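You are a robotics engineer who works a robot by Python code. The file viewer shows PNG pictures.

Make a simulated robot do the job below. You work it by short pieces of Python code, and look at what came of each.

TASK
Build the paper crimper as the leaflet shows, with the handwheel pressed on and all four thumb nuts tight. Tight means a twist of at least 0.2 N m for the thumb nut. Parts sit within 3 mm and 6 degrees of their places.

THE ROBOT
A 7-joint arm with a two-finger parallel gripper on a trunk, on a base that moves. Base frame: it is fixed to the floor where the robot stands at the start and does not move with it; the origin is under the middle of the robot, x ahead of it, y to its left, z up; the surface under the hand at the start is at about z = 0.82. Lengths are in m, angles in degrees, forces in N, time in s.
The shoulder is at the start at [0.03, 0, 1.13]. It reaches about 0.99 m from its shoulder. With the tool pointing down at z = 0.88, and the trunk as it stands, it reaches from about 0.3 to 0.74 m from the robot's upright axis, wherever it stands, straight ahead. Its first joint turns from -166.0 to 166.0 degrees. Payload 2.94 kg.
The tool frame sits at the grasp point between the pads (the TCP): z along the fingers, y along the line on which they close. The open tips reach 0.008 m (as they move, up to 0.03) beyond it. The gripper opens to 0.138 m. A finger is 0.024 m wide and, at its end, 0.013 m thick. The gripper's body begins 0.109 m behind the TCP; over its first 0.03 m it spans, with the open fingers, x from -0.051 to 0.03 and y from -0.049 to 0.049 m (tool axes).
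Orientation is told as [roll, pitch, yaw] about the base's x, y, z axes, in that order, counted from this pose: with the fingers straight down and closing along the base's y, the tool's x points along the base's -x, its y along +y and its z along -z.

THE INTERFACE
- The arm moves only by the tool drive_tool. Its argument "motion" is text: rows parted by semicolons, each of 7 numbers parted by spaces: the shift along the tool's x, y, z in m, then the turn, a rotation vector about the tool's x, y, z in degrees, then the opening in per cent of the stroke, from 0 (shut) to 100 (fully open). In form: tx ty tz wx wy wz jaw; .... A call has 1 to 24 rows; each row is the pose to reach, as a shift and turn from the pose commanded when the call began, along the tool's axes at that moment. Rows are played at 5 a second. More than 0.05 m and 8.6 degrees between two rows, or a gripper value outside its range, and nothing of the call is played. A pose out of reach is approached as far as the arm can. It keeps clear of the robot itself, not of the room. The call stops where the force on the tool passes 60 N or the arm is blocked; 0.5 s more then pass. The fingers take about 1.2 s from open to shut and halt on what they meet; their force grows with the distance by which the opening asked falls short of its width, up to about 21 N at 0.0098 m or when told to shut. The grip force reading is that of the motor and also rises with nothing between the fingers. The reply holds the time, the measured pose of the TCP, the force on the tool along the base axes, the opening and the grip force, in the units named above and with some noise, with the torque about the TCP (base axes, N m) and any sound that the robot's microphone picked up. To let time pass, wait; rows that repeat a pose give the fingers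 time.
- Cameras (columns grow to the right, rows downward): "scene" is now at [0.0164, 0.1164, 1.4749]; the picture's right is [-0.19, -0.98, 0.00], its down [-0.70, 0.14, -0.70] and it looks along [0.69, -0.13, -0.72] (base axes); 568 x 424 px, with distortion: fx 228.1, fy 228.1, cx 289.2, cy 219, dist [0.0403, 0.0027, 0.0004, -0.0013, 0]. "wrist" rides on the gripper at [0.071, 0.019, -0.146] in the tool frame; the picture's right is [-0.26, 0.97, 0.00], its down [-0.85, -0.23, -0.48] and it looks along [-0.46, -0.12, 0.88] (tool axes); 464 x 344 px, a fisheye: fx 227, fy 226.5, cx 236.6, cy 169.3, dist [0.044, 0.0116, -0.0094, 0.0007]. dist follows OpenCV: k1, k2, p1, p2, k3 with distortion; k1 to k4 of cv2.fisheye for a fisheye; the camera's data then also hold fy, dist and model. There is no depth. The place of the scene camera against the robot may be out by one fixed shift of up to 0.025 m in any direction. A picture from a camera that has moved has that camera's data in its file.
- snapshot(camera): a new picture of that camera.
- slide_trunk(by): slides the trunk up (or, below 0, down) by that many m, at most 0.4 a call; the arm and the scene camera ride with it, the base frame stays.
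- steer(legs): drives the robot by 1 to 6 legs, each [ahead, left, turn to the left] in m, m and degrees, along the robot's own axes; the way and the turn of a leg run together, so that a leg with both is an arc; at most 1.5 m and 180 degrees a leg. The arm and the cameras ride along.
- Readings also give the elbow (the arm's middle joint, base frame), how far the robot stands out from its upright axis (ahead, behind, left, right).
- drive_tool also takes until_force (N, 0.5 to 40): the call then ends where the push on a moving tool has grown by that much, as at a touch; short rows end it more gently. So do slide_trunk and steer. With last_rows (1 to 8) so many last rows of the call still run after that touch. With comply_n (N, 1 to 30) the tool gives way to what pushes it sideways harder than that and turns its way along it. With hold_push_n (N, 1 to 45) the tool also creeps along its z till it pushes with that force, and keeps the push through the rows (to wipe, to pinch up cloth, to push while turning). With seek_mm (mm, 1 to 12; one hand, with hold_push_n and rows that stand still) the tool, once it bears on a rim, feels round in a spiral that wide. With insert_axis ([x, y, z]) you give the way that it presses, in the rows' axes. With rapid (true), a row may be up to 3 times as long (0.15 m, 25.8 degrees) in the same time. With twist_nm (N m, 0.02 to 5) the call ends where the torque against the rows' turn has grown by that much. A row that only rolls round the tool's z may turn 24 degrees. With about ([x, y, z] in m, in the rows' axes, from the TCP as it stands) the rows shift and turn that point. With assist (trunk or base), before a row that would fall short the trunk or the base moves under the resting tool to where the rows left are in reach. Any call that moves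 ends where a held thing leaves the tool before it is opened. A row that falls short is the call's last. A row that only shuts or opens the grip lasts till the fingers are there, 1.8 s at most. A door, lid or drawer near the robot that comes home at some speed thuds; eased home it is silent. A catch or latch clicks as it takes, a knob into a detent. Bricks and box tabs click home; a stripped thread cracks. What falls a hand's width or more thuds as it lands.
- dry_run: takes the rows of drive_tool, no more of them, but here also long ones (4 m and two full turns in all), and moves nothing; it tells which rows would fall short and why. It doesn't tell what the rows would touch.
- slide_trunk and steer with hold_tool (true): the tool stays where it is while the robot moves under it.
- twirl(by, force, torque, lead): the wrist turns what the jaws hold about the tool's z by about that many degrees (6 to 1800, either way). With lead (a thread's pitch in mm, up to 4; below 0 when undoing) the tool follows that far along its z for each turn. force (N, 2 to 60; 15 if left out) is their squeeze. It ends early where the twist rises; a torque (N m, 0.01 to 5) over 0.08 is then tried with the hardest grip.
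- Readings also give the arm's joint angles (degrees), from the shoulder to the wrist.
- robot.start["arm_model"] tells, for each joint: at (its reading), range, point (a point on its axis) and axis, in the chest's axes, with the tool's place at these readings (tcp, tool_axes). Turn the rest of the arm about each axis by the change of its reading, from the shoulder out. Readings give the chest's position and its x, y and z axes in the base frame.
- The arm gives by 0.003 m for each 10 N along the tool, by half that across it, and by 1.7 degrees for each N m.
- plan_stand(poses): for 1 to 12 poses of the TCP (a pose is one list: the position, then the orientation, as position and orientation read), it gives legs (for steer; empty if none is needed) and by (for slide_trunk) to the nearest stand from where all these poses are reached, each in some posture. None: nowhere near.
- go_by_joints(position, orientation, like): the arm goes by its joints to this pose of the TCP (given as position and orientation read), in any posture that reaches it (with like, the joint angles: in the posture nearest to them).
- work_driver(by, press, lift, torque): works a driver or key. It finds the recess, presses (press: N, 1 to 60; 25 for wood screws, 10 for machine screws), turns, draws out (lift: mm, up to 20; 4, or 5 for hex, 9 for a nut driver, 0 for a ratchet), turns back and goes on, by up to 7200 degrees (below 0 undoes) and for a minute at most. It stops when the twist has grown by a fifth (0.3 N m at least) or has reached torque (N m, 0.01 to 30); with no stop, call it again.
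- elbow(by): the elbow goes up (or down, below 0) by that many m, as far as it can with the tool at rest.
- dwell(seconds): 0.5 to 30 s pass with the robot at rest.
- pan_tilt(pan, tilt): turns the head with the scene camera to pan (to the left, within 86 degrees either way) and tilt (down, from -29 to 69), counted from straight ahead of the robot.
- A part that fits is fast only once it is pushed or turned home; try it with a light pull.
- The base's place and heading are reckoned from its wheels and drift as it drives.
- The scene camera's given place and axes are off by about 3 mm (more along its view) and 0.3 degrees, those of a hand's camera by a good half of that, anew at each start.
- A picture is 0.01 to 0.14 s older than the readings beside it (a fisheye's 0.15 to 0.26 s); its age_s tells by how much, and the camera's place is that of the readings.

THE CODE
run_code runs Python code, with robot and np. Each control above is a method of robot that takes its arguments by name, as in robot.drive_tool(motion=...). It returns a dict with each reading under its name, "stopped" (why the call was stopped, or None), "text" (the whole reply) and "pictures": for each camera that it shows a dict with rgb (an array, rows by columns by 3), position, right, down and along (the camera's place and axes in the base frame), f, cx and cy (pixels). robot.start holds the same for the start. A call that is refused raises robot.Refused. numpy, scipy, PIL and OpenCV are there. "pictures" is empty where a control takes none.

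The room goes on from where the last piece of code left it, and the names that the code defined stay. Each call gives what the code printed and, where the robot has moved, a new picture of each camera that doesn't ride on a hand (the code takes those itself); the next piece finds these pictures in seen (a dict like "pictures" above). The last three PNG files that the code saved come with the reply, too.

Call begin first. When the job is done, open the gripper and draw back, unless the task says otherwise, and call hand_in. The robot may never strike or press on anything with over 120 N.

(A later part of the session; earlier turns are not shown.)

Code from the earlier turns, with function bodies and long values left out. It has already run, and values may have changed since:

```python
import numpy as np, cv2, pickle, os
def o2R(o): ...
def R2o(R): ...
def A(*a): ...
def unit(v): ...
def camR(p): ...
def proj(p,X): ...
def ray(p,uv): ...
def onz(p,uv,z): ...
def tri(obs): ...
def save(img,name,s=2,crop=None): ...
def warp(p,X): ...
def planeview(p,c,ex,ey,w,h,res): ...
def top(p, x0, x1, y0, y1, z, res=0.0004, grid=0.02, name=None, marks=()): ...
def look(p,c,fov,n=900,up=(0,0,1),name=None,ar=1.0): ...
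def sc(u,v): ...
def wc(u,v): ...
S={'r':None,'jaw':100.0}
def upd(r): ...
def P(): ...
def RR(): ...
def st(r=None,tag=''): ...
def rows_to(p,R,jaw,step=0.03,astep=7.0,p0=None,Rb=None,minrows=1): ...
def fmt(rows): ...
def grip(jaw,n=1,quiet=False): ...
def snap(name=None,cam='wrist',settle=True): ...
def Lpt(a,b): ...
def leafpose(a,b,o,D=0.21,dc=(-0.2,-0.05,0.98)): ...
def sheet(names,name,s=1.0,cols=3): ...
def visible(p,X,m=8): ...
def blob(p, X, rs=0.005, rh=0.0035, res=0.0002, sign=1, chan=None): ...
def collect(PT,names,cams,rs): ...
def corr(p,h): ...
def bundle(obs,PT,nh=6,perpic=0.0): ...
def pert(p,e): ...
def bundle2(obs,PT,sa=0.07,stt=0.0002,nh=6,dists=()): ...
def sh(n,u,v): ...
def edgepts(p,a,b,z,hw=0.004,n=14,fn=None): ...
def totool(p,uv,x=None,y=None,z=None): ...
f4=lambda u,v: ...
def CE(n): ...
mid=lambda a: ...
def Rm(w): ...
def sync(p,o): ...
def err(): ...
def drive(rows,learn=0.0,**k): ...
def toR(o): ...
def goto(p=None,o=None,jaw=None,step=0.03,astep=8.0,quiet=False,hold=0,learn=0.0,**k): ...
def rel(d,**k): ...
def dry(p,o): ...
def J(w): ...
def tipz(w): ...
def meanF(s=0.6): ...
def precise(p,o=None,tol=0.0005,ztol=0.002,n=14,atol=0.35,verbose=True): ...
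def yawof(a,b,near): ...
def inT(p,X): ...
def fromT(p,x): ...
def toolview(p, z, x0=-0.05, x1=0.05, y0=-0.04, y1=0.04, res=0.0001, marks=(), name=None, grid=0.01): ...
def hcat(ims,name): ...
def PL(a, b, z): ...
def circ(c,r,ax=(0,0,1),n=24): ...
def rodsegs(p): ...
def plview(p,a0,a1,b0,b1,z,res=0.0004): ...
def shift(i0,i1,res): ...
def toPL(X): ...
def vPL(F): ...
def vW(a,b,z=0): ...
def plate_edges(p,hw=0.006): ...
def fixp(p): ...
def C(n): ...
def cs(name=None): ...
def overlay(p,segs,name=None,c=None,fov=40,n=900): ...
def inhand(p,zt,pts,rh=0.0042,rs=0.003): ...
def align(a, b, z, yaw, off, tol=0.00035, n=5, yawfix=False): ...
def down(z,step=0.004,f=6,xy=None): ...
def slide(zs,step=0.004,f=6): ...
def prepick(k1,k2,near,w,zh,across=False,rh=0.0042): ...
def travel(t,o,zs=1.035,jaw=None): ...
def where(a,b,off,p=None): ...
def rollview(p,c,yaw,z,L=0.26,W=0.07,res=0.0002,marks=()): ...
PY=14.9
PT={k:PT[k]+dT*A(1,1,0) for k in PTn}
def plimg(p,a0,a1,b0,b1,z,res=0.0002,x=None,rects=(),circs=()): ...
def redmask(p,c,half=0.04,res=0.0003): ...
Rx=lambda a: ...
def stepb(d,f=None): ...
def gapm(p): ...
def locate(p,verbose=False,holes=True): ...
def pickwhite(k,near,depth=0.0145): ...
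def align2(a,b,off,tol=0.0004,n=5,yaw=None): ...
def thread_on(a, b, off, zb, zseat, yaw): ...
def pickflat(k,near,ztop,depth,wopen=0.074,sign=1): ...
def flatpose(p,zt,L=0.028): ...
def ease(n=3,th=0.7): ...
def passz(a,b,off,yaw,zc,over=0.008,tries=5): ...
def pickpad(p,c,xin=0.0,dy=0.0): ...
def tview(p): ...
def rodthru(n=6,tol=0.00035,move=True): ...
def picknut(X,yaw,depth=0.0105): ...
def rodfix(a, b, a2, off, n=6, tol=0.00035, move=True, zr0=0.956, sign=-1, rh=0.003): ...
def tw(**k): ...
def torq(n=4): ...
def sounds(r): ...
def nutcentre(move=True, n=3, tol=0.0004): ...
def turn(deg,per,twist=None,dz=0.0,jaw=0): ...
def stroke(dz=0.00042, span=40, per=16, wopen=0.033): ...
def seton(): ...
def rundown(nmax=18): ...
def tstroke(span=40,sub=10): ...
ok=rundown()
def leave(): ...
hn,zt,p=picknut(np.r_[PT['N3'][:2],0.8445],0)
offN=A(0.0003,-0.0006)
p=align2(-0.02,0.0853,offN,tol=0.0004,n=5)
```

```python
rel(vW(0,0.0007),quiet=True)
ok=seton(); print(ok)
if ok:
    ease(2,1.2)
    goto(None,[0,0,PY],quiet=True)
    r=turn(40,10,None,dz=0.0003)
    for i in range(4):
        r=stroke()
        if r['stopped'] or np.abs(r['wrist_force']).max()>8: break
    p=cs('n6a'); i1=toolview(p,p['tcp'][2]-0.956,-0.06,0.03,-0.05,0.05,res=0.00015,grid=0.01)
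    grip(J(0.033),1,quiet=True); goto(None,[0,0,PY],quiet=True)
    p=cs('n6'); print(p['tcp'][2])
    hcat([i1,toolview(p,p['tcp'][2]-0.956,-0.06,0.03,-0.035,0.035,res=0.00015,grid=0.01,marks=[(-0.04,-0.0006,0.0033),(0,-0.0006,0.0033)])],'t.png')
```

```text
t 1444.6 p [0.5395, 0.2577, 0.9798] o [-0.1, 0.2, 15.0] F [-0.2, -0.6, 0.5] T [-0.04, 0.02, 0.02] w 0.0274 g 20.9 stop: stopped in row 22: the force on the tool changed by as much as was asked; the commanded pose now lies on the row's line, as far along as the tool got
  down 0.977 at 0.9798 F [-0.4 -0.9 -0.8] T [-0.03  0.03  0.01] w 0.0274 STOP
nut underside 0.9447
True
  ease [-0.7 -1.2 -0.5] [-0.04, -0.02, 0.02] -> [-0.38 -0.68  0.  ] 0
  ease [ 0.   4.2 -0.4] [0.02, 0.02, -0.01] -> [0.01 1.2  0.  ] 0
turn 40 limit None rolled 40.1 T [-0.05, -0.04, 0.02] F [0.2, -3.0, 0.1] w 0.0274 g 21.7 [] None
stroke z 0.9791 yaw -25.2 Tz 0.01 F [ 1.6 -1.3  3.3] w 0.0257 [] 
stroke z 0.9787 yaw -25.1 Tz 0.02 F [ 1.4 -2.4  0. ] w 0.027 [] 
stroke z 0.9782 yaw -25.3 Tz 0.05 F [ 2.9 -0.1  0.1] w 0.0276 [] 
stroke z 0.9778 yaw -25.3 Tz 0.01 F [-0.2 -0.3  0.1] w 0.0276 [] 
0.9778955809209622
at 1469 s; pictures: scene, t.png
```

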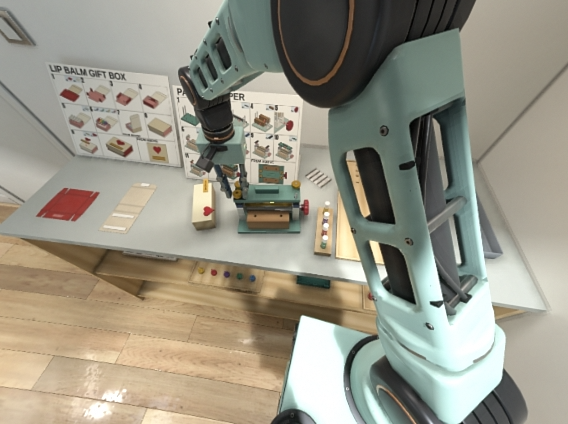

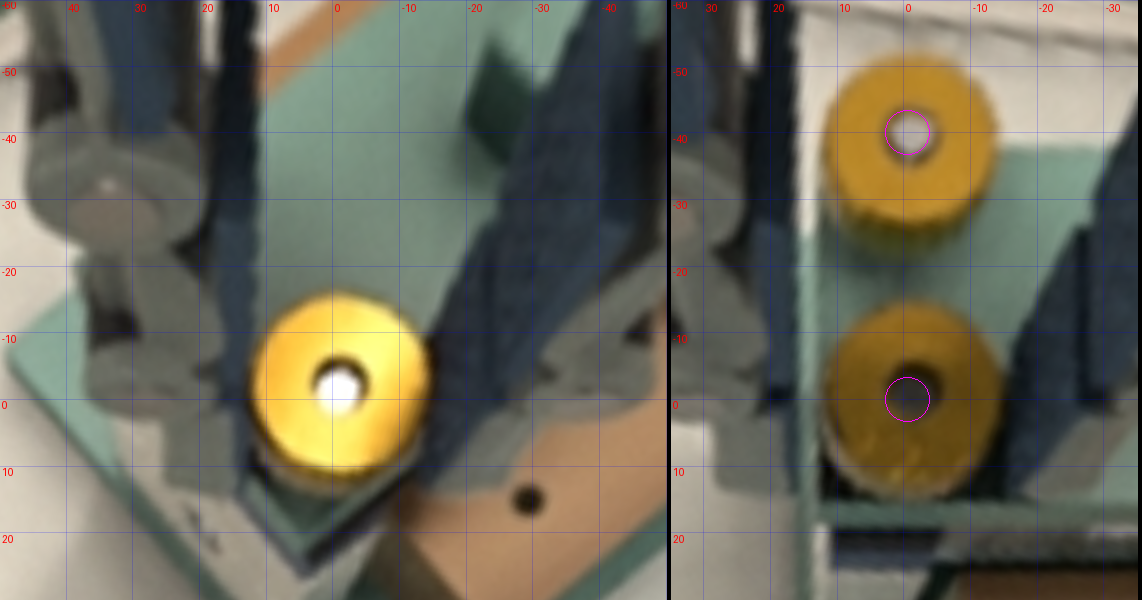

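```python
ok=rundown(22); print(ok)
if ok:
    for i in range(4): o_=tstroke()
```

```text
stroke z 0.9774 yaw -25.2 Tz 0.02 F [ 0.3 -1.1  0.3] w 0.0255 [] 
stroke z 0.977 yaw -25.2 Tz 0.02 F [ 2.7 -0.1 -0.6] w 0.0255 [] 
stroke z 0.9766 yaw -25.1 Tz 0.02 F [ 3.1 -0.3  0.1] w 0.0274 [] 
stroke z 0.9761 yaw -25.0 Tz 0.04 F [ 0.2 -1.   0.1] w 0.0275 [] 
stroke z 0.9757 yaw -25.1 Tz 0.01 F [-1.   1.1 -0.8] w 0.0257 [] 
stroke z 0.9753 yaw -25.1 Tz 0.01 F [1.1 1.1 0.2] w 0.0268 [] 
stroke z 0.9749 yaw -25.1 Tz 0.02 F [0.1 2.2 2.7] w 0.0275 [] 
stroke z 0.9745 yaw -25.2 Tz 0.0 F [-2.8 -0.7  2.4] w 0.0275 [] 
stroke z 0.9745 yaw -25.4 Tz -0.01 F [-0.8  0.  -0.5] w 0.0259 [] 
stroke z 0.9745 yaw -25.3 Tz 0.03 F [ 0.5 -0.6 -0.1] w 0.0268 [] 
stroke z 0.9745 yaw -25.3 Tz 0.02 F [ 2.  -2.6  0.2] w 0.0279 [] 
stroke z 0.9745 yaw -24.9 Tz 0.02 F [ 2.4 -2.5  2. ] w 0.0279 [] 
stroke z 0.9745 yaw -25.3 Tz 0.02 F [ 1.6 -2.1  0.7] w 0.0258 [] 
stroke z 0.9745 yaw -24.8 Tz 0.12 F [ 1.8 -2.5  0.8] w 0.0268 [] 
stroke z 0.9745 yaw -25.0 Tz 0.2 F [ 0.7 -1.9  0.4] w 0.0256 [] 
True
Tz,width: [(0.15, 27.4), (0.07, 26.9), (-0.09, 26.7), (0.28, 25.3), (0.25, 25.3), (0.28, 25.8), (0.3, 25.8), (0.22, 27.1)] []
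Tz,width: [(0.08, 27.1), (-0.05, 26.2), (0.31, 26.2), (0.32, 26.2), (0.17, 27.1), (0.12, 27.8), (0.06, 27.2), (-0.08, 25.9)] []
Tz,width: [(0.2, 27.8), (0.06, 27.8), (-0.02, 26.9), (0.22, 25.6), (0.32, 26.4), (0.18, 27.5), (0.04, 27.5), (0.01, 26.7)] []
Tz,width: [(0.26, 27.0), (0.15, 27.6), (0.07, 27.6), (-0.03, 26.6), (0.32, 26.1), (0.25, 27.2), (0.14, 27.4), (0.01, 27.1)] []
at 1567 s; pictures: scene
```

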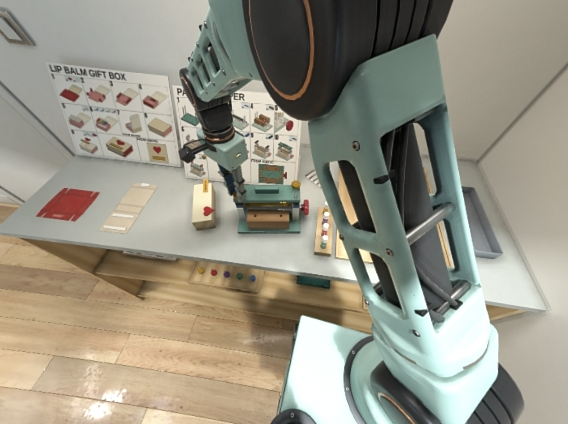

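```python
leave()
N4=np.r_[PT['N4'][:2],0.8445]
R4=o2R([0,-10,0]); t4=N4-R4[:,2]*0.020
goto([0.62,-0.1,1.03],[0,0,0],quiet=True,learn=0.25,jaw=J(0.038))
dry(t4,R4); dry(t4+A(0,0,0.03),R4)
goto([0.85,-0.27,0.95],R4,quiet=True,learn=0.2)
goto(t4+A(0,0,0.027),R4,quiet=True,learn=0.1,step=0.015); st(); print(S['r']['joint angles'])
p=cs('pn4'); b=blob(p,N4,0.004,0.0036); print(b['X'],b['dia'],b['con'],p['tcp']-S['cp'])
top(p,0.86,0.96,-0.345,-0.225,0.8445,0.00015,0.01,'t.png',marks=[b['X']]);
```

```text
every row is in reach
every row is in reach
 t 1577.5 p [0.9122, -0.2844, 0.8904] o [-0.2, -10.0, -0.1] F [0.3, 0.7, 0.1] T [0.02, -0.05, 0.01] w 0.0383 g 0.2 stop: None
[9.0, 66.7, -4.6, 42.5, 6.7, 61.2, -13.1]
[ 0.9191 -0.2838  0.8445] 0.008145980611744884 40.0 [ 0.0023 -0.0007  0.0012]
at 1578 s; pictures: scene, t.png
```

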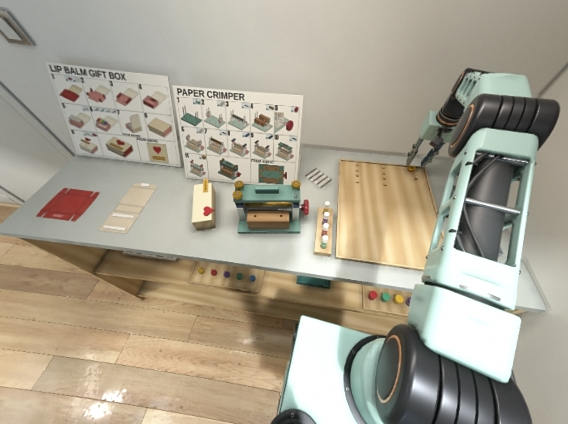

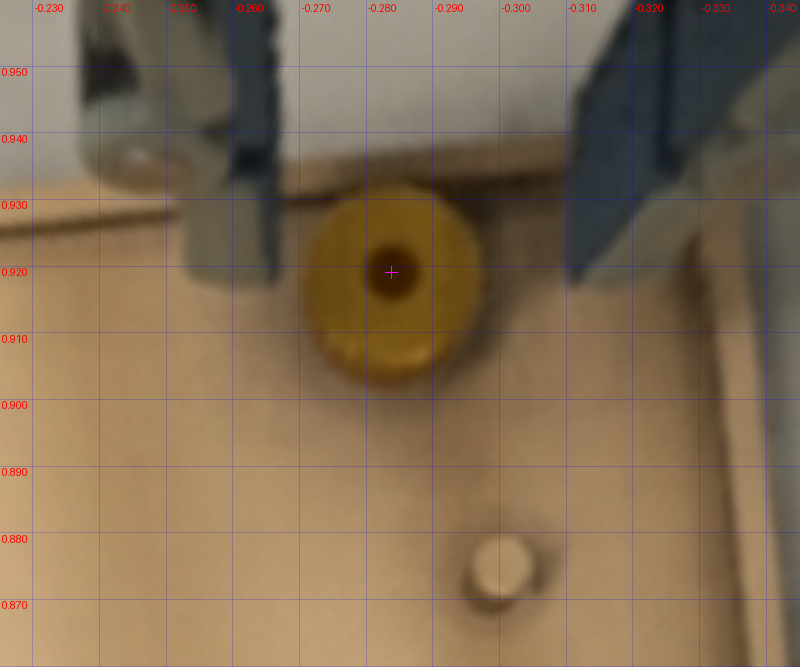

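```python
tg=A(0.9168-0.002,-0.2831+0.0005,0.8445)-R4[:,2]*0.0195
goto(tg+A(0,0,0.025),quiet=True)
s,F=down(tg[2],0.002,3)
if not s:
    grip(0,2); zp=S['cp'][2]
    rel([-0.002,0,0.03],step=0.006,quiet=True)
    p=cs('h4'); i1=look(p,fromT(p,[0,0,0.022]),20,450,up=-p['R'][:,0])
    goto([0.80,-0.26,0.93],quiet=True,step=0.02)
    goto([0.68,-0.22,0.90],quiet=True,step=0.02,learn=0.1)
    s,F=down(zp+0.005,0.004,3)
    if not s: s,F=down(zp-0.005,0.0007,2.5)
    drive([[0,0,0,0,0,0,J(w)] for w in (0.022,0.027,0.032,0.038,0.038)])
    X=S['cp']+R4[:,2]*0.0195+A(0.002,0,0); X[2]=0.8445
    rel([0,0,0.04],step=0.008,quiet=True)
    p=cs('h4b'); i2=look(p,X,20,450,up=-p['R'][:,0]); hcat([i1,i2],'t.png'); print(X)
```

```text
down 0.8637037511837381 at 0.8647 F [-0.3 -0.  -0.1] T [ 0.03 -0.03 -0.02] w 0.0383 
grip t 1583.3 p [0.9127, -0.2838, 0.8647] o [0.0, -10.0, -0.1] F [-1.2, -0.5, 0.3] T [0.02, -0.02, -0.01] w 0.0275 g 20.8 stop: None
   > mean force: [0.06, -0.18, -0.07]
  down 0.8687037511837382 at 0.8685 F [-0.2  0.  -0.3] T [ 0.02  0.01 -0.01] w 0.0275 
 t 1594.3 p [0.6803, -0.221, 0.8637] o [-0.1, -10.1, -0.1] F [0.7, 1.0, 0.5] T [0.0, -0.04, -0.01] w 0.0275 g 21.2 stop: stopped in row 11: the force on the tool changed by as much as was asked; the commanded pose now lies on the row's line, as far along as the tool got
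  down 0.8587037511837382 at 0.8637 F [-0.1 -0.1 -0.1] T [ 0.02 -0.03 -0.05] w 0.0275 STOP
[ 0.6856 -0.2198  0.8445]
at 1598 s; pictures: scene, t.png
```

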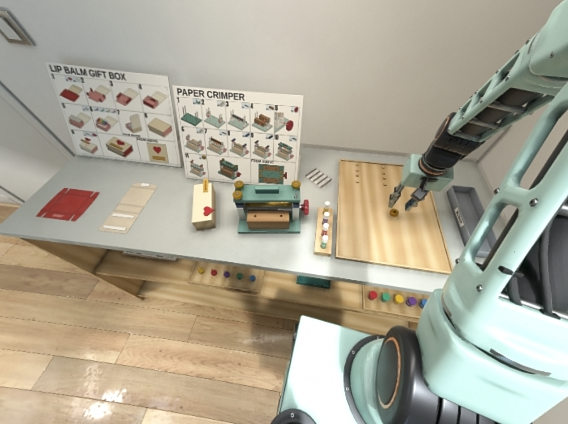

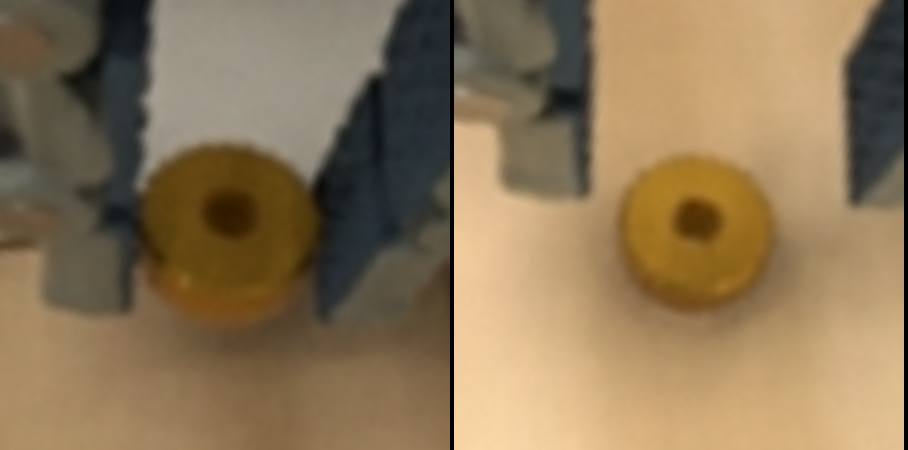

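```python
X=blob(p,X,0.004,0.0036)['X']; print(X)
hn,zt,p=picknut(X,0)
i1=toolview(p,zt,-0.025,0.025,-0.025,0.025,res=0.00008,grid=0.005,marks=[(0,-0.0006,0.0135),(0,-0.0006,0.0037)])
offN=A(0.0003,-0.0006); zbN=zt+0.016
travel(PL(-0.02,-0.085,0),[0,0,PY],zs=1.03)
goto(PL(-0.0197,-0.0843,0.9955),quiet=True,step=0.008,learn=0.1)
p=align2(-0.02,-0.0848,offN,tol=0.0004,n=4); locate(p,True)
hcat([i1,toolview(p,p['tcp'][2]-0.956,-0.06,0.045,-0.03,0.03,res=0.00012,grid=0.005,marks=[(-0.04+offN[0],offN[1],0.0033),(-0.04+offN[0],offN[1],0.0135)])],'t.png')
```

```text
[ 0.6864 -0.2231  0.8445]
nut in tool [ 1.3  2.6 45. ] 8.4
  down 0.8636 at 0.8654 F [-0.2  0.1 -0. ] T [-0.01 -0.02  0.  ] w 0.0374 
top in tool z 0.020219637920861566
grip t 1607.4 p [0.6844, -0.2202, 0.8653] o [0.2, -0.1, -0.1] F [-0.5, 0.1, -1.3] T [0.06, -0.02, -0.01] w 0.0277 g 20.8 stop: None
   > mean force: [0.01, 0.24, -0.02]
  hole [0.03 1.34] dia 8.4 con -2
travel err (array([ 1.0381,  0.0065, -1.275 ]), array([ 0.2465,  0.0654, -0.085 ]))
  align2 0 [-0.45 -1.49] yaw 0 z 0.9951 tilt [-0.2  0.1]
  align2 1 [-0.2  -0.02] yaw 0 z 0.9951 tilt [-0.2  0.1]
n [25, 0, 6, 6] holes 2 shift mm [0.51 0.23] yaw -0.09 scale 0.001 rms 0.75
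at 1616 s; pictures: scene, t.png
```

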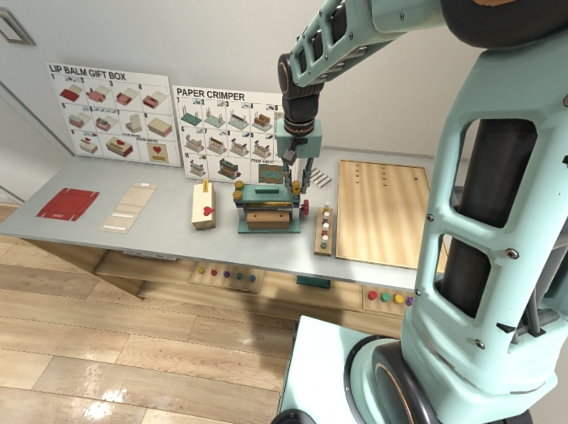

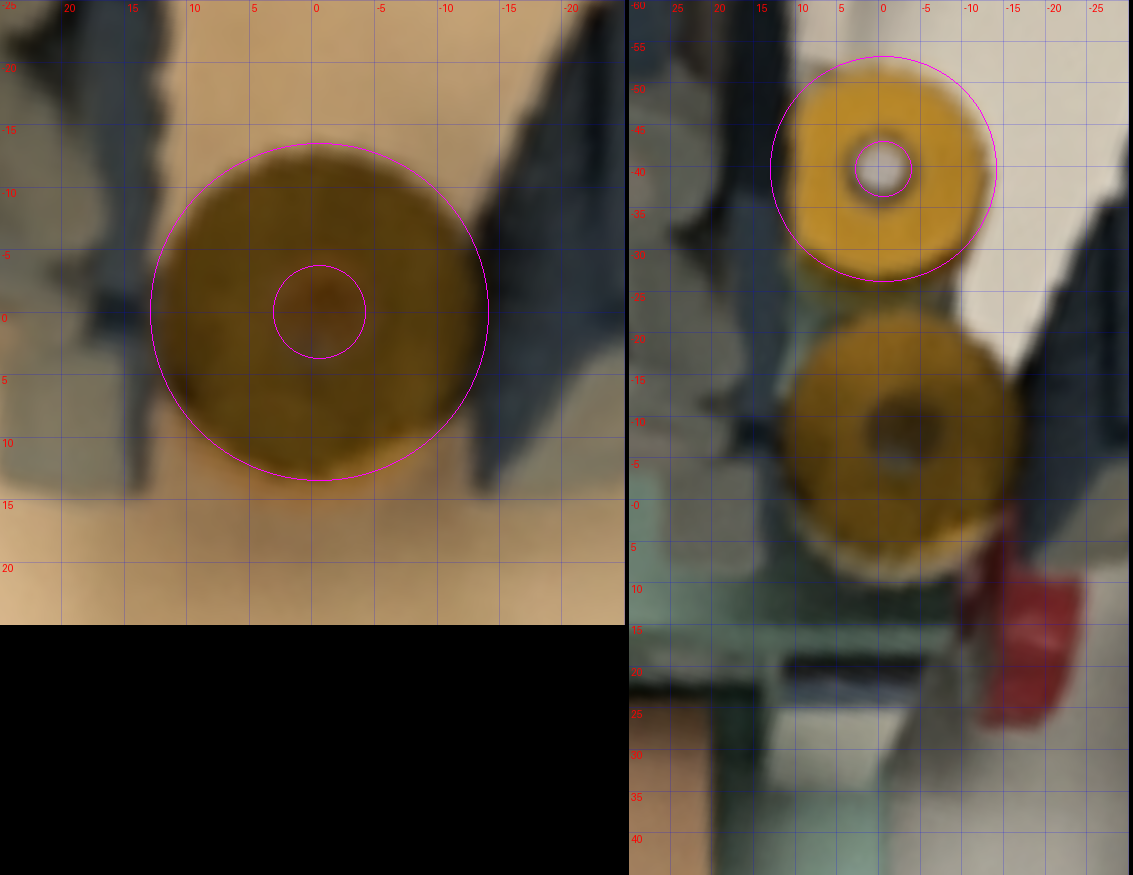

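```python
ok=seton(); print(ok)
if ok:
    ease(1,1.5)
    goto(None,[0,0,PY],quiet=True)
    r=turn(40,10,None,dz=0.0003)
    ok=rundown(26); print(ok)
    if ok:
        for i in range(4): o_=tstroke()
```

```text
t 1621.1 p [0.5826, 0.0936, 0.9803] o [-0.1, 0.1, 14.8] F [-0.5, 0.7, 0.5] T [0.03, -0.02, 0.0] w 0.0277 g 20.5 stop: stopped in row 22: the force on the tool changed by as much as was asked; the commanded pose now lies on the row's line, as far along as the tool got
  down 0.977 at 0.9803 F [-0.   0.5 -0.1] T [ 0.01 -0.   -0.02] w 0.0277 STOP
nut underside 0.9441
True
turn 40 limit None rolled 40.0 T [0.05, -0.01, 0.02] F [-0.4, 1.0, -0.9] w 0.0277 g 20.4 [] None
stroke z 0.9796 yaw -25.3 Tz 0.01 F [-0.9  2.2  0.4] w 0.0255 [] 
stroke z 0.9792 yaw -25.1 Tz -0.01 F [-0.8  3.1 -1.4] w 0.0268 [] 
stroke z 0.9787 yaw -25.1 Tz 0.01 F [-0.2  3.3  2.4] w 0.0277 [] 
stroke z 0.9783 yaw -25.3 Tz 0.03 F [-0.2  3.1  3.2] w 0.0277 [] 
stroke z 0.9779 yaw -25.2 Tz 0.01 F [-2.9  0.9 -0.1] w 0.0258 [] 
stroke z 0.9775 yaw -25.1 Tz -0.01 F [0.7 2.4 0.6] w 0.0258 [] 
stroke z 0.9771 yaw -25.2 Tz 0.04 F [-0.3  2.  -0.7] w 0.0272 [] 
stroke z 0.9766 yaw -25.2 Tz 0.04 F [-2.4  4.2 -0.7] w 0.0275 [] 
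stroke z 0.9762 yaw -25.2 Tz 0.0 F [-0.5  2.3  0.2] w 0.027 [] 
stroke z 0.9758 yaw -25.3 Tz 0.03 F [-0.3  3.   0.8] w 0.0258 [] 
stroke z 0.9754 yaw -25.3 Tz 0.02 F [0.2 2.5 3.6] w 0.0265 [] 
stroke z 0.975 yaw -25.0 Tz 0.0 F [0.4 2.2 2.7] w 0.0275 [] 
stroke z 0.9745 yaw -25.4 Tz -0.02 F [0.3 2.2 0. ] w 0.0275 [] 
stroke z 0.9745 yaw -25.2 Tz -0.02 F [-0.8 -1.1  0.3] w 0.0253 [] 
stroke z 0.9745 yaw -25.1 Tz 0.0 F [1.2 2.3 0.4] w 0.0253 [] 
stroke z 0.9745 yaw -25.1 Tz 0.05 F [0.5 1.8 0.7] w 0.0266 [] 
stroke z 0.9745 yaw -25.1 Tz 0.05 F [1.3 3.6 0.3] w 0.0278 [] 
stroke z 0.9745 yaw -25.4 Tz 0.1 F [ 1.4  1.9 -0.1] w 0.0257 [] 
stroke z 0.9745 yaw -25.0 Tz 0.14 F [ 0.8  1.5 -0.2] w 0.0276 [] 
stroke z 0.9745 yaw -25.1 Tz 0.02 F [ 0.5  0.3 -0.4] w 0.0273 [] 
stroke z 0.9745 yaw -25.1 Tz 0.06 F [ 1.1  1.1 -0.7] w 0.0273 [] 
stroke z 0.9745 yaw -25.0 Tz 0.01 F [-0.6 -0.3 -1. ] w 0.0273 [] 
stroke z 0.9745 yaw -25.0 Tz 0.06 F [ 0.9  2.7 -1.1] w 0.0273 [] 
stroke z 0.9745 yaw -25.2 Tz 0.07 F [-1.  -1.   0.9] w 0.0278 [] 
stroke z 0.9745 yaw -24.9 Tz 0.06 F [ 0.1  0.5 -0.2] w 0.0278 [] 
stroke z 0.9745 yaw -25.3 Tz 0.08 F [1.3 1.4 0.6] w 0.0278 [] 
False
at 1724 s; pictures: scene
```

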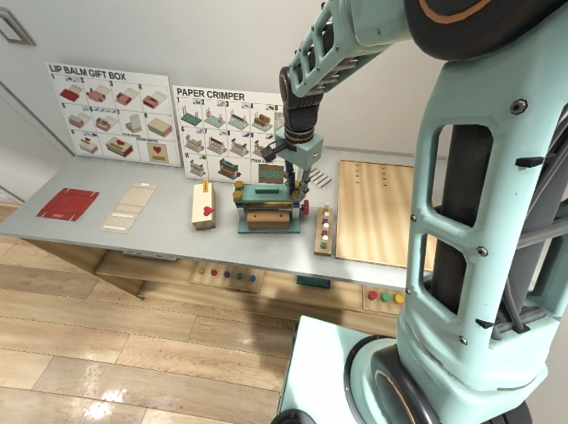

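```python
for i in range(3): o_=tstroke()
grip(J(0.033),1,quiet=True); goto(None,[0,0,PY],quiet=True)
p=cs('n8'); print(p['tcp'][2])
toolview(p,p['tcp'][2]-0.956,-0.06,0.03,-0.035,0.035,res=0.00012,grid=0.01,marks=[(-0.04,-0.0006,0.0033),(0,-0.0006,0.0033)],name='t.png');
```

```text
Tz,width: [(0.25, 25.7), (0.26, 27.3), (0.1, 27.4), (0.01, 27.0), (-0.08, 26.1), (0.26, 26.3), (0.22, 27.0), (0.14, 27.7)] []
Tz,width: [(0.18, 25.4), (0.28, 26.7), (0.17, 27.5), (0.08, 27.5), (-0.02, 26.6), (0.35, 26.1), (0.21, 26.9), (0.14, 27.6)] []
Tz,width: [(-0.05, 26.1), (0.21, 26.4), (0.22, 27.6), (0.14, 27.6), (0.01, 26.8), (0.22, 25.5), (0.26, 26.8), (0.12, 27.5)] []
0.9750917466595007
at 1756 s; pictures: scene, t.png
```

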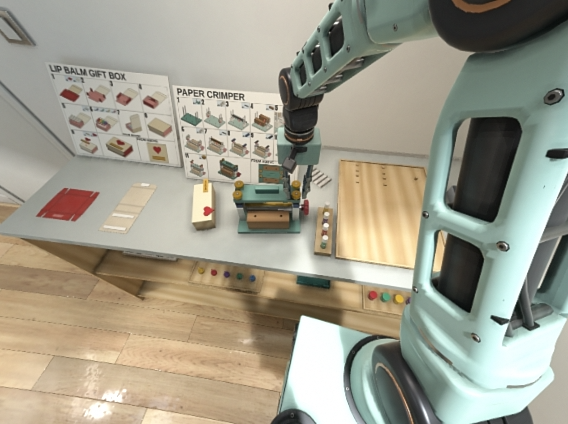

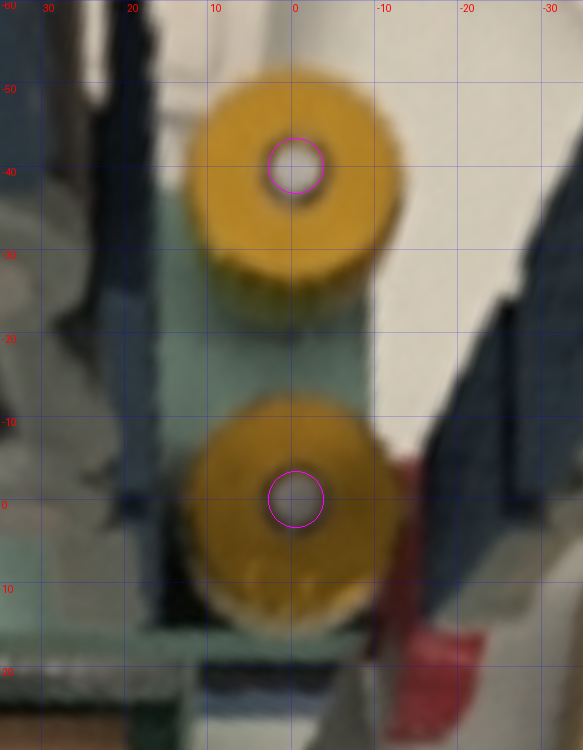

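```python
for a,b in [(0.02,-0.0848),(0.02,0.0853),(-0.02,0.0853)]:
    goto([S['cp'][0],S['cp'][1],1.005],step=0.012,quiet=True,jaw=J(0.036))
    goto(PL(a,b+0.0005,1.005),[0,0,PY],quiet=True,learn=0.1)
    goto(PL(a,b+0.0005,0.992),quiet=True,step=0.005)
    p=align2(a,b,A(0,-0.0006),tol=0.0005,n=3)
    s,F=down(0.9745,0.002,3)
    if s: break
    print('nut',a,b)
    for i in range(2): o_=tstroke()
    grip(J(0.033),1,quiet=True); goto(None,[0,0,PY],quiet=True)
goto([S['cp'][0],S['cp'][1],1.03],step=0.012,quiet=True)
```

```text
align2 0 [-1.49 -0.92] yaw 0 z 0.9937 tilt [ 0.2 -0. ]
  align2 1 [-0.63 -0.49] yaw 0 z 0.9926 tilt [0.  0.1]
  align2 2 [-0.39  0.7 ] yaw 0 z 0.993 tilt [-0.   0.1]
  down 0.9745 at 0.9755 F [ 0.2  0.3 -0.2] T [ 0.02  0.01 -0.04] w 0.0354 
nut 0.02 -0.0848
Tz,width: [(0.24, 26.9), (0.19, 27.6), (0.08, 27.6), (0.01, 27.0), (0.39, 25.9), (0.26, 27.4), (0.15, 27.9), (0.0, 27.1)] []
Tz,width: [(0.28, 26.9), (0.2, 27.4), (-0.01, 27.4), (-0.02, 26.9), (0.32, 26.2), (0.13, 27.3), (0.14, 27.4), (0.04, 27.2)] []
  align2 0 [-0.5  -0.72] yaw 0 z 0.9933 tilt [ 0. -0.]
  align2 1 [-0.5  -0.85] yaw 0 z 0.9934 tilt [ 0. -0.]
  align2 2 [ 0.57 -0.28] yaw 0 z 0.9929 tilt [ 0.1 -0. ]
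  down 0.9745 at 0.9752 F [-0.1  0.2  0.2] T [ 0.02  0.01 -0.01] w 0.0364 
nut 0.02 0.0853
Tz,width: [(0.17, 25.6), (0.25, 26.6), (0.12, 27.6), (0.04, 27.1), (-0.09, 26.5), (0.33, 26.5), (0.17, 27.8), (0.08, 27.8)] []
Tz,width: [(0.22, 25.5), (0.28, 26.8), (0.13, 27.7), (0.07, 26.7), (-0.1, 26.7), (0.34, 26.7), (0.18, 27.5), (0.15, 27.7)] []
  align2 0 [-0.85 -1.39] yaw 0 z 0.9922 tilt [-0.1  0.1]
  align2 1 [-0.05 -0.64] yaw 0 z 0.9916 tilt [-0.1 -0. ]
  align2 2 [-0.88 -0.32] yaw 0 z 0.9929 tilt [-0.1  0.1]
  down 0.9745 at 0.9753 F [-0.4 -0.2  0.3] T [-0.02  0.01  0.01] w 0.0358 
nut -0.02 0.0853
Tz,width: [(0.3, 26.5), (0.22, 27.2), (0.11, 27.9), (0.05, 27.0), (0.19, 25.3), (0.14, 27.1), (0.19, 27.3), (0.1, 27.3)] []
Tz,width: [(0.25, 26.2), (0.25, 27.1), (0.08, 27.8), (0.02, 27.3), (-0.07, 25.9), (0.14, 26.6), (0.22, 27.5), (0.12, 27.5)] []
at 1851 s; pictures: scene
```

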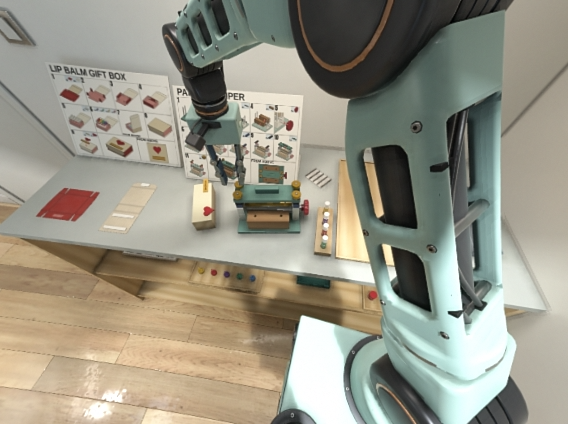

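```python
goto(PL(0.05,-0.03,1.04),[0,0,PY],quiet=True,learn=0.1,jaw=100)
p=cs('z1')
i1=plimg(p,-0.085,0.085,-0.15,0.12,0.955,0.00025,circs=[(a,b,0.0135) for a in(.02,-.02) for b in(.085,-.085)])
goto(PL(0.05,-0.138,1.02),quiet=True,learn=0.1)
p=cs('z2'); locate(p,True)
i2=plimg(p,-0.045,0.045,-0.15,-0.08,0.864,0.000135,rects=[(-.025,.025,-.1265,-.1125)])
hcat([i1,i2],'t.png')
goto(PL(-0.08,0,1.03),[0,-20,PY],quiet=True,learn=0.1)
goto(PL(-0.07,-0.01,1.0),[0,-48,PY],quiet=True,learn=0.1); st()
p=cs('z3'); look(p,PL(0,-0.01,0.895),62,1250,ar=0.7,name='x.png')
goto(PL(-0.06,-0.15,1.04),[0,0,PY+45],quiet=True,learn=0.1)
Rz_=Rm([0,0,PY+70])@o2R([0,-35,0])
goto(PL(-0.02,-0.14,1.0),Rz_,quiet=True,learn=0.1); st()
p=cs('z4'); look(p,PL(0,-0.09,0.895),45,900,name='y.png');
```

```text
n [6, 5, 0, 10] holes 2 shift mm [0.98 0.96] yaw -0.02 scale -0.0051 rms 0.61
 t 1859.0 p [0.5101, 0.1548, 1.0171] o [-0.5, -30.0, 15.1] F [-0.1, 0.7, -0.4] T [-0.03, 0.0, 0.01] w 0.138 g 0.1 stop: stopped in row 3: the arm was blocked (arm near the robot's body); the commanded pose is now the measured one
 t 1859.0 p [0.5101, 0.1548, 1.0171] o [-0.5, -30.0, 15.1] F [-0.1, 0.7, -0.4] T [-0.03, 0.0, 0.01] w 0.138 g 0.1 stop: stopped in row 3: the arm was blocked (arm near the robot's body); the commanded pose is now the measured one
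 t 1863.2 p [0.5992, 0.0383, 0.9997] o [-0.1, -34.8, 84.6] F [-0.6, -0.7, -0.1] T [-0.01, -0.02, -0.02] w 0.138 g 0.1 stop: None
at 1864 s; pictures: scene, t.png, x.png, y.png
```

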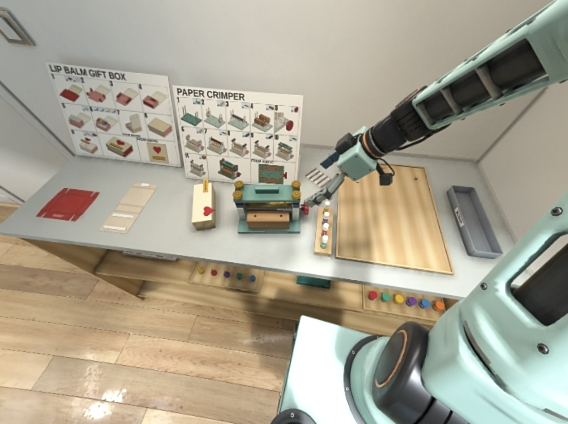

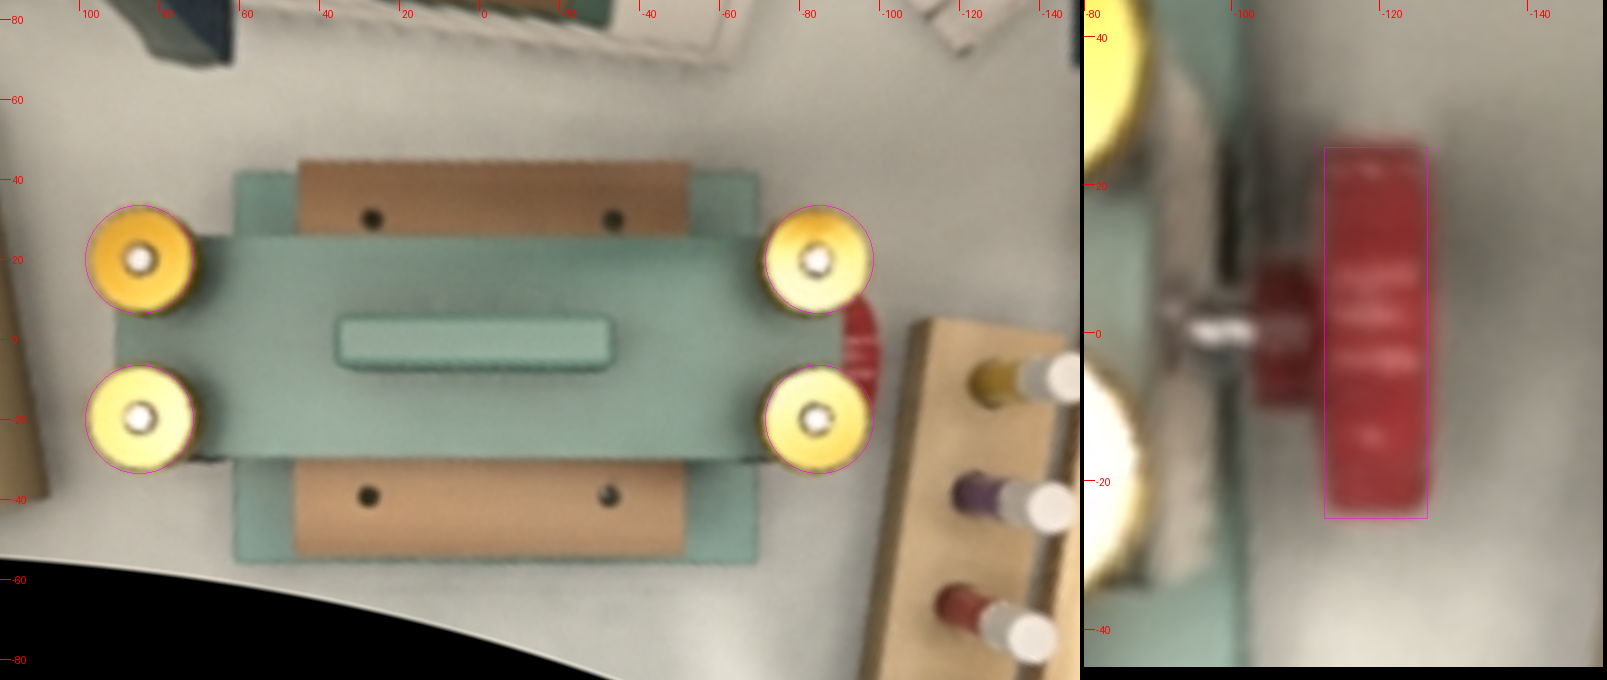

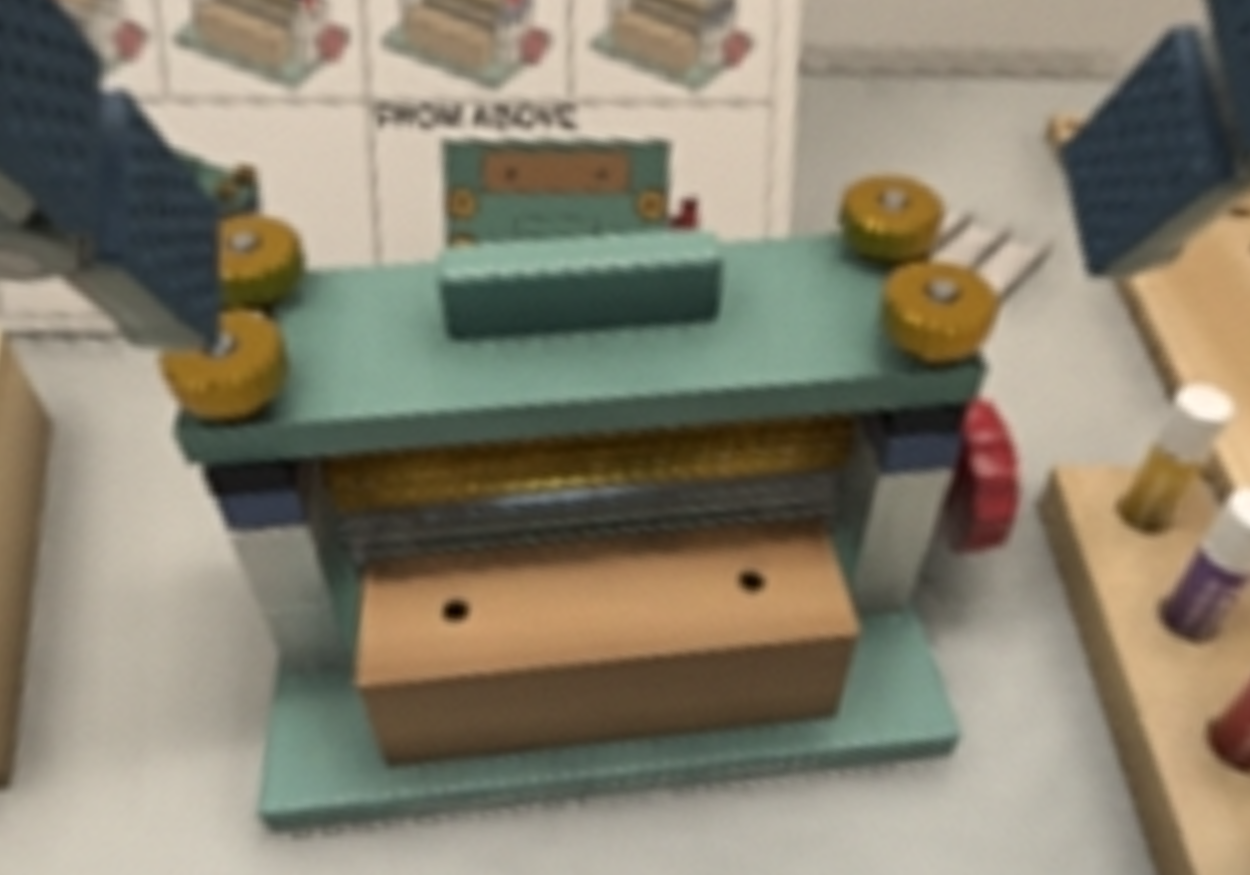

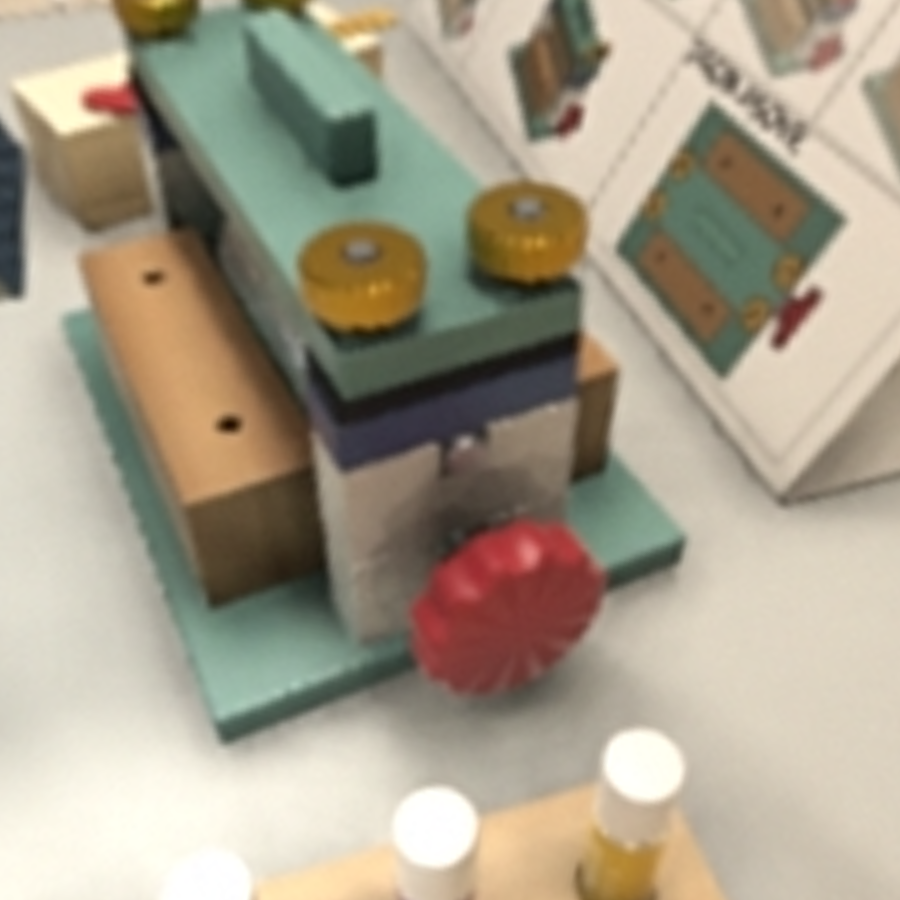

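```python
r=goto([0.58,-0.05,1.08],[0,0,60])
r=goto([0.56,-0.15,1.12],[0,0,0])
r=robot.dwell(seconds=1.0)
print(r['text'])
from PIL import Image
s=robot.snapshot(camera='scene')
im=Image.fromarray(s['pictures']['scene']['rgb'])
im.resize((im.width*2,im.height*2),Image.LANCZOS).save('final_scene.png')
w=robot.snapshot(camera='wrist')
im=Image.fromarray(w['pictures']['wrist']['rgb'])
im.resize((im.width*2,im.height*2),Image.LANCZOS).save('final_wrist.png')
```

```text
t 1865.4 p [0.58, -0.0502, 1.0811] o [0.1, -0.2, 59.9] F [-0.7, 0.4, -0.3] T [-0.01, 0.04, -0.01] w 0.138 g 0.0 stop: None
 t 1867.3 p [0.56, -0.1498, 1.1215] o [0.2, 0.0, -0.4] F [0.0, 0.4, 0.3] T [0.03, -0.01, 0.02] w 0.138 g 0.0 stop: None
t: 1868.3
position: [0.5602, -0.1495, 1.121]
orientation: [0.0, 0.1, -0.2]
wrist_force: [0.4, 0.9, 0.4]
mean force: [0.1, -0.13, 0.17]
wrist_torque: [0.01, -0.01, -0.03]
gripper_width: 0.138
finger_force: 0.0
joint angles: [10.0, -0.6, 11.2, 112.3, 0.1, 68.4, 1.2]
elbow: [0.2243, -0.1575, 1.489]
trunk travel left (down, up): [-0.35, 0.104]
robot x, y, heading: [0.1613, -0.157, -0.3]
stands out: [0.449, 0.283, 0.283, 0.283]
chest position: [0.1608, -0.1585, 1.1295]
chest axes: [[1.0, -0.0004, 0.0], [0.0004, 1.0, 0.0], [0.0, 0.0, 1.0]]
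head pan, tilt: [14.9, 54.9]
stops so far: 2
at 1868 s; pictures: scene, final_scene.png, final_wrist.png
```

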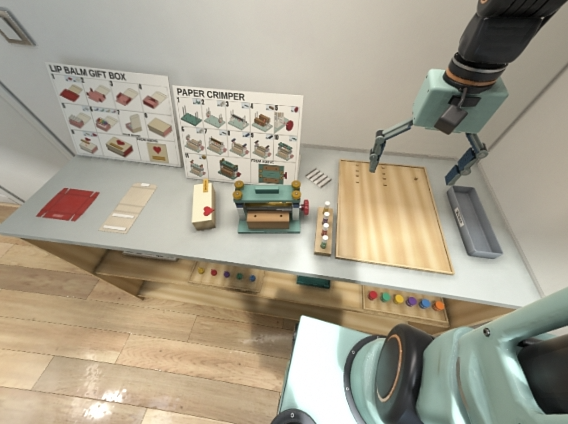

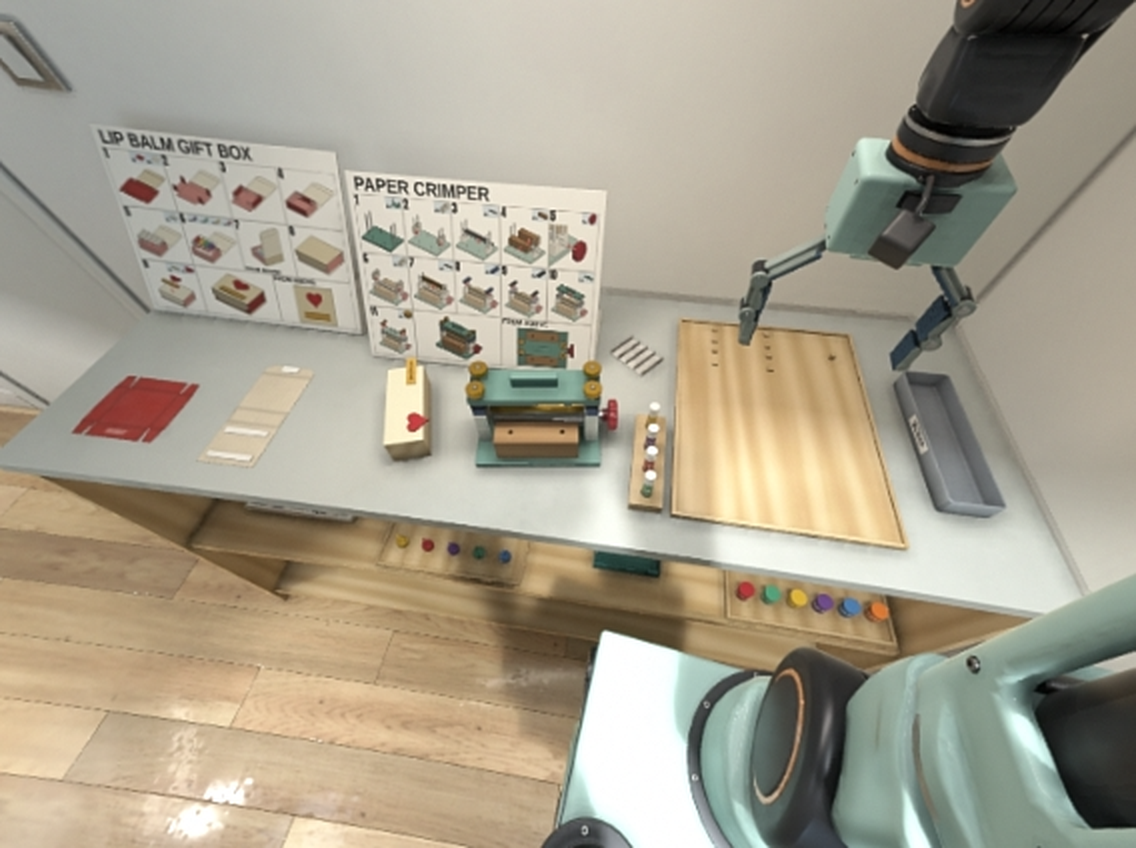

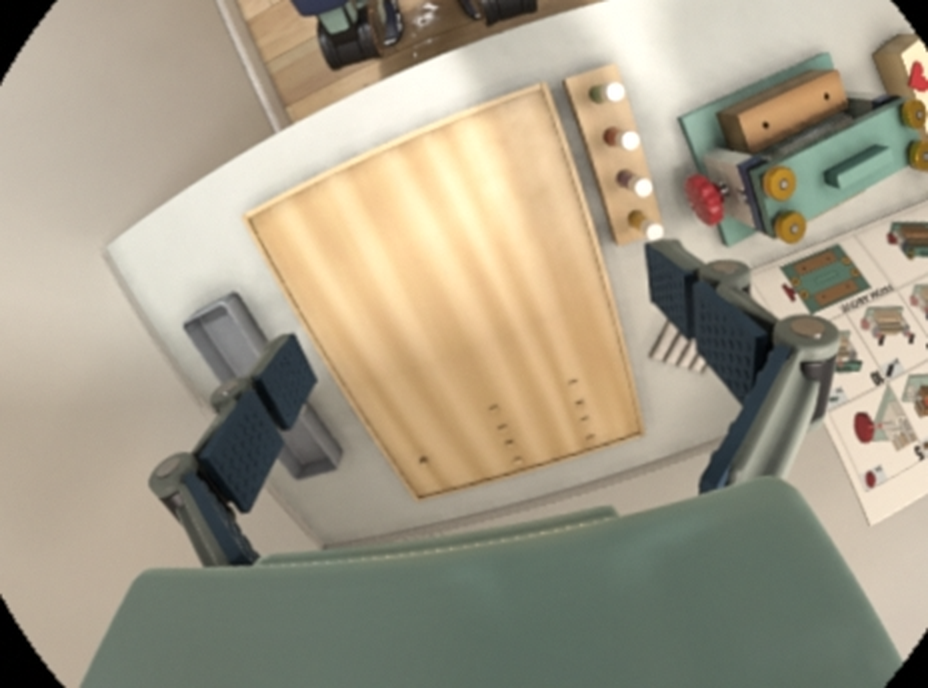

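Request:
hand_in()

```text
Handed in.
```

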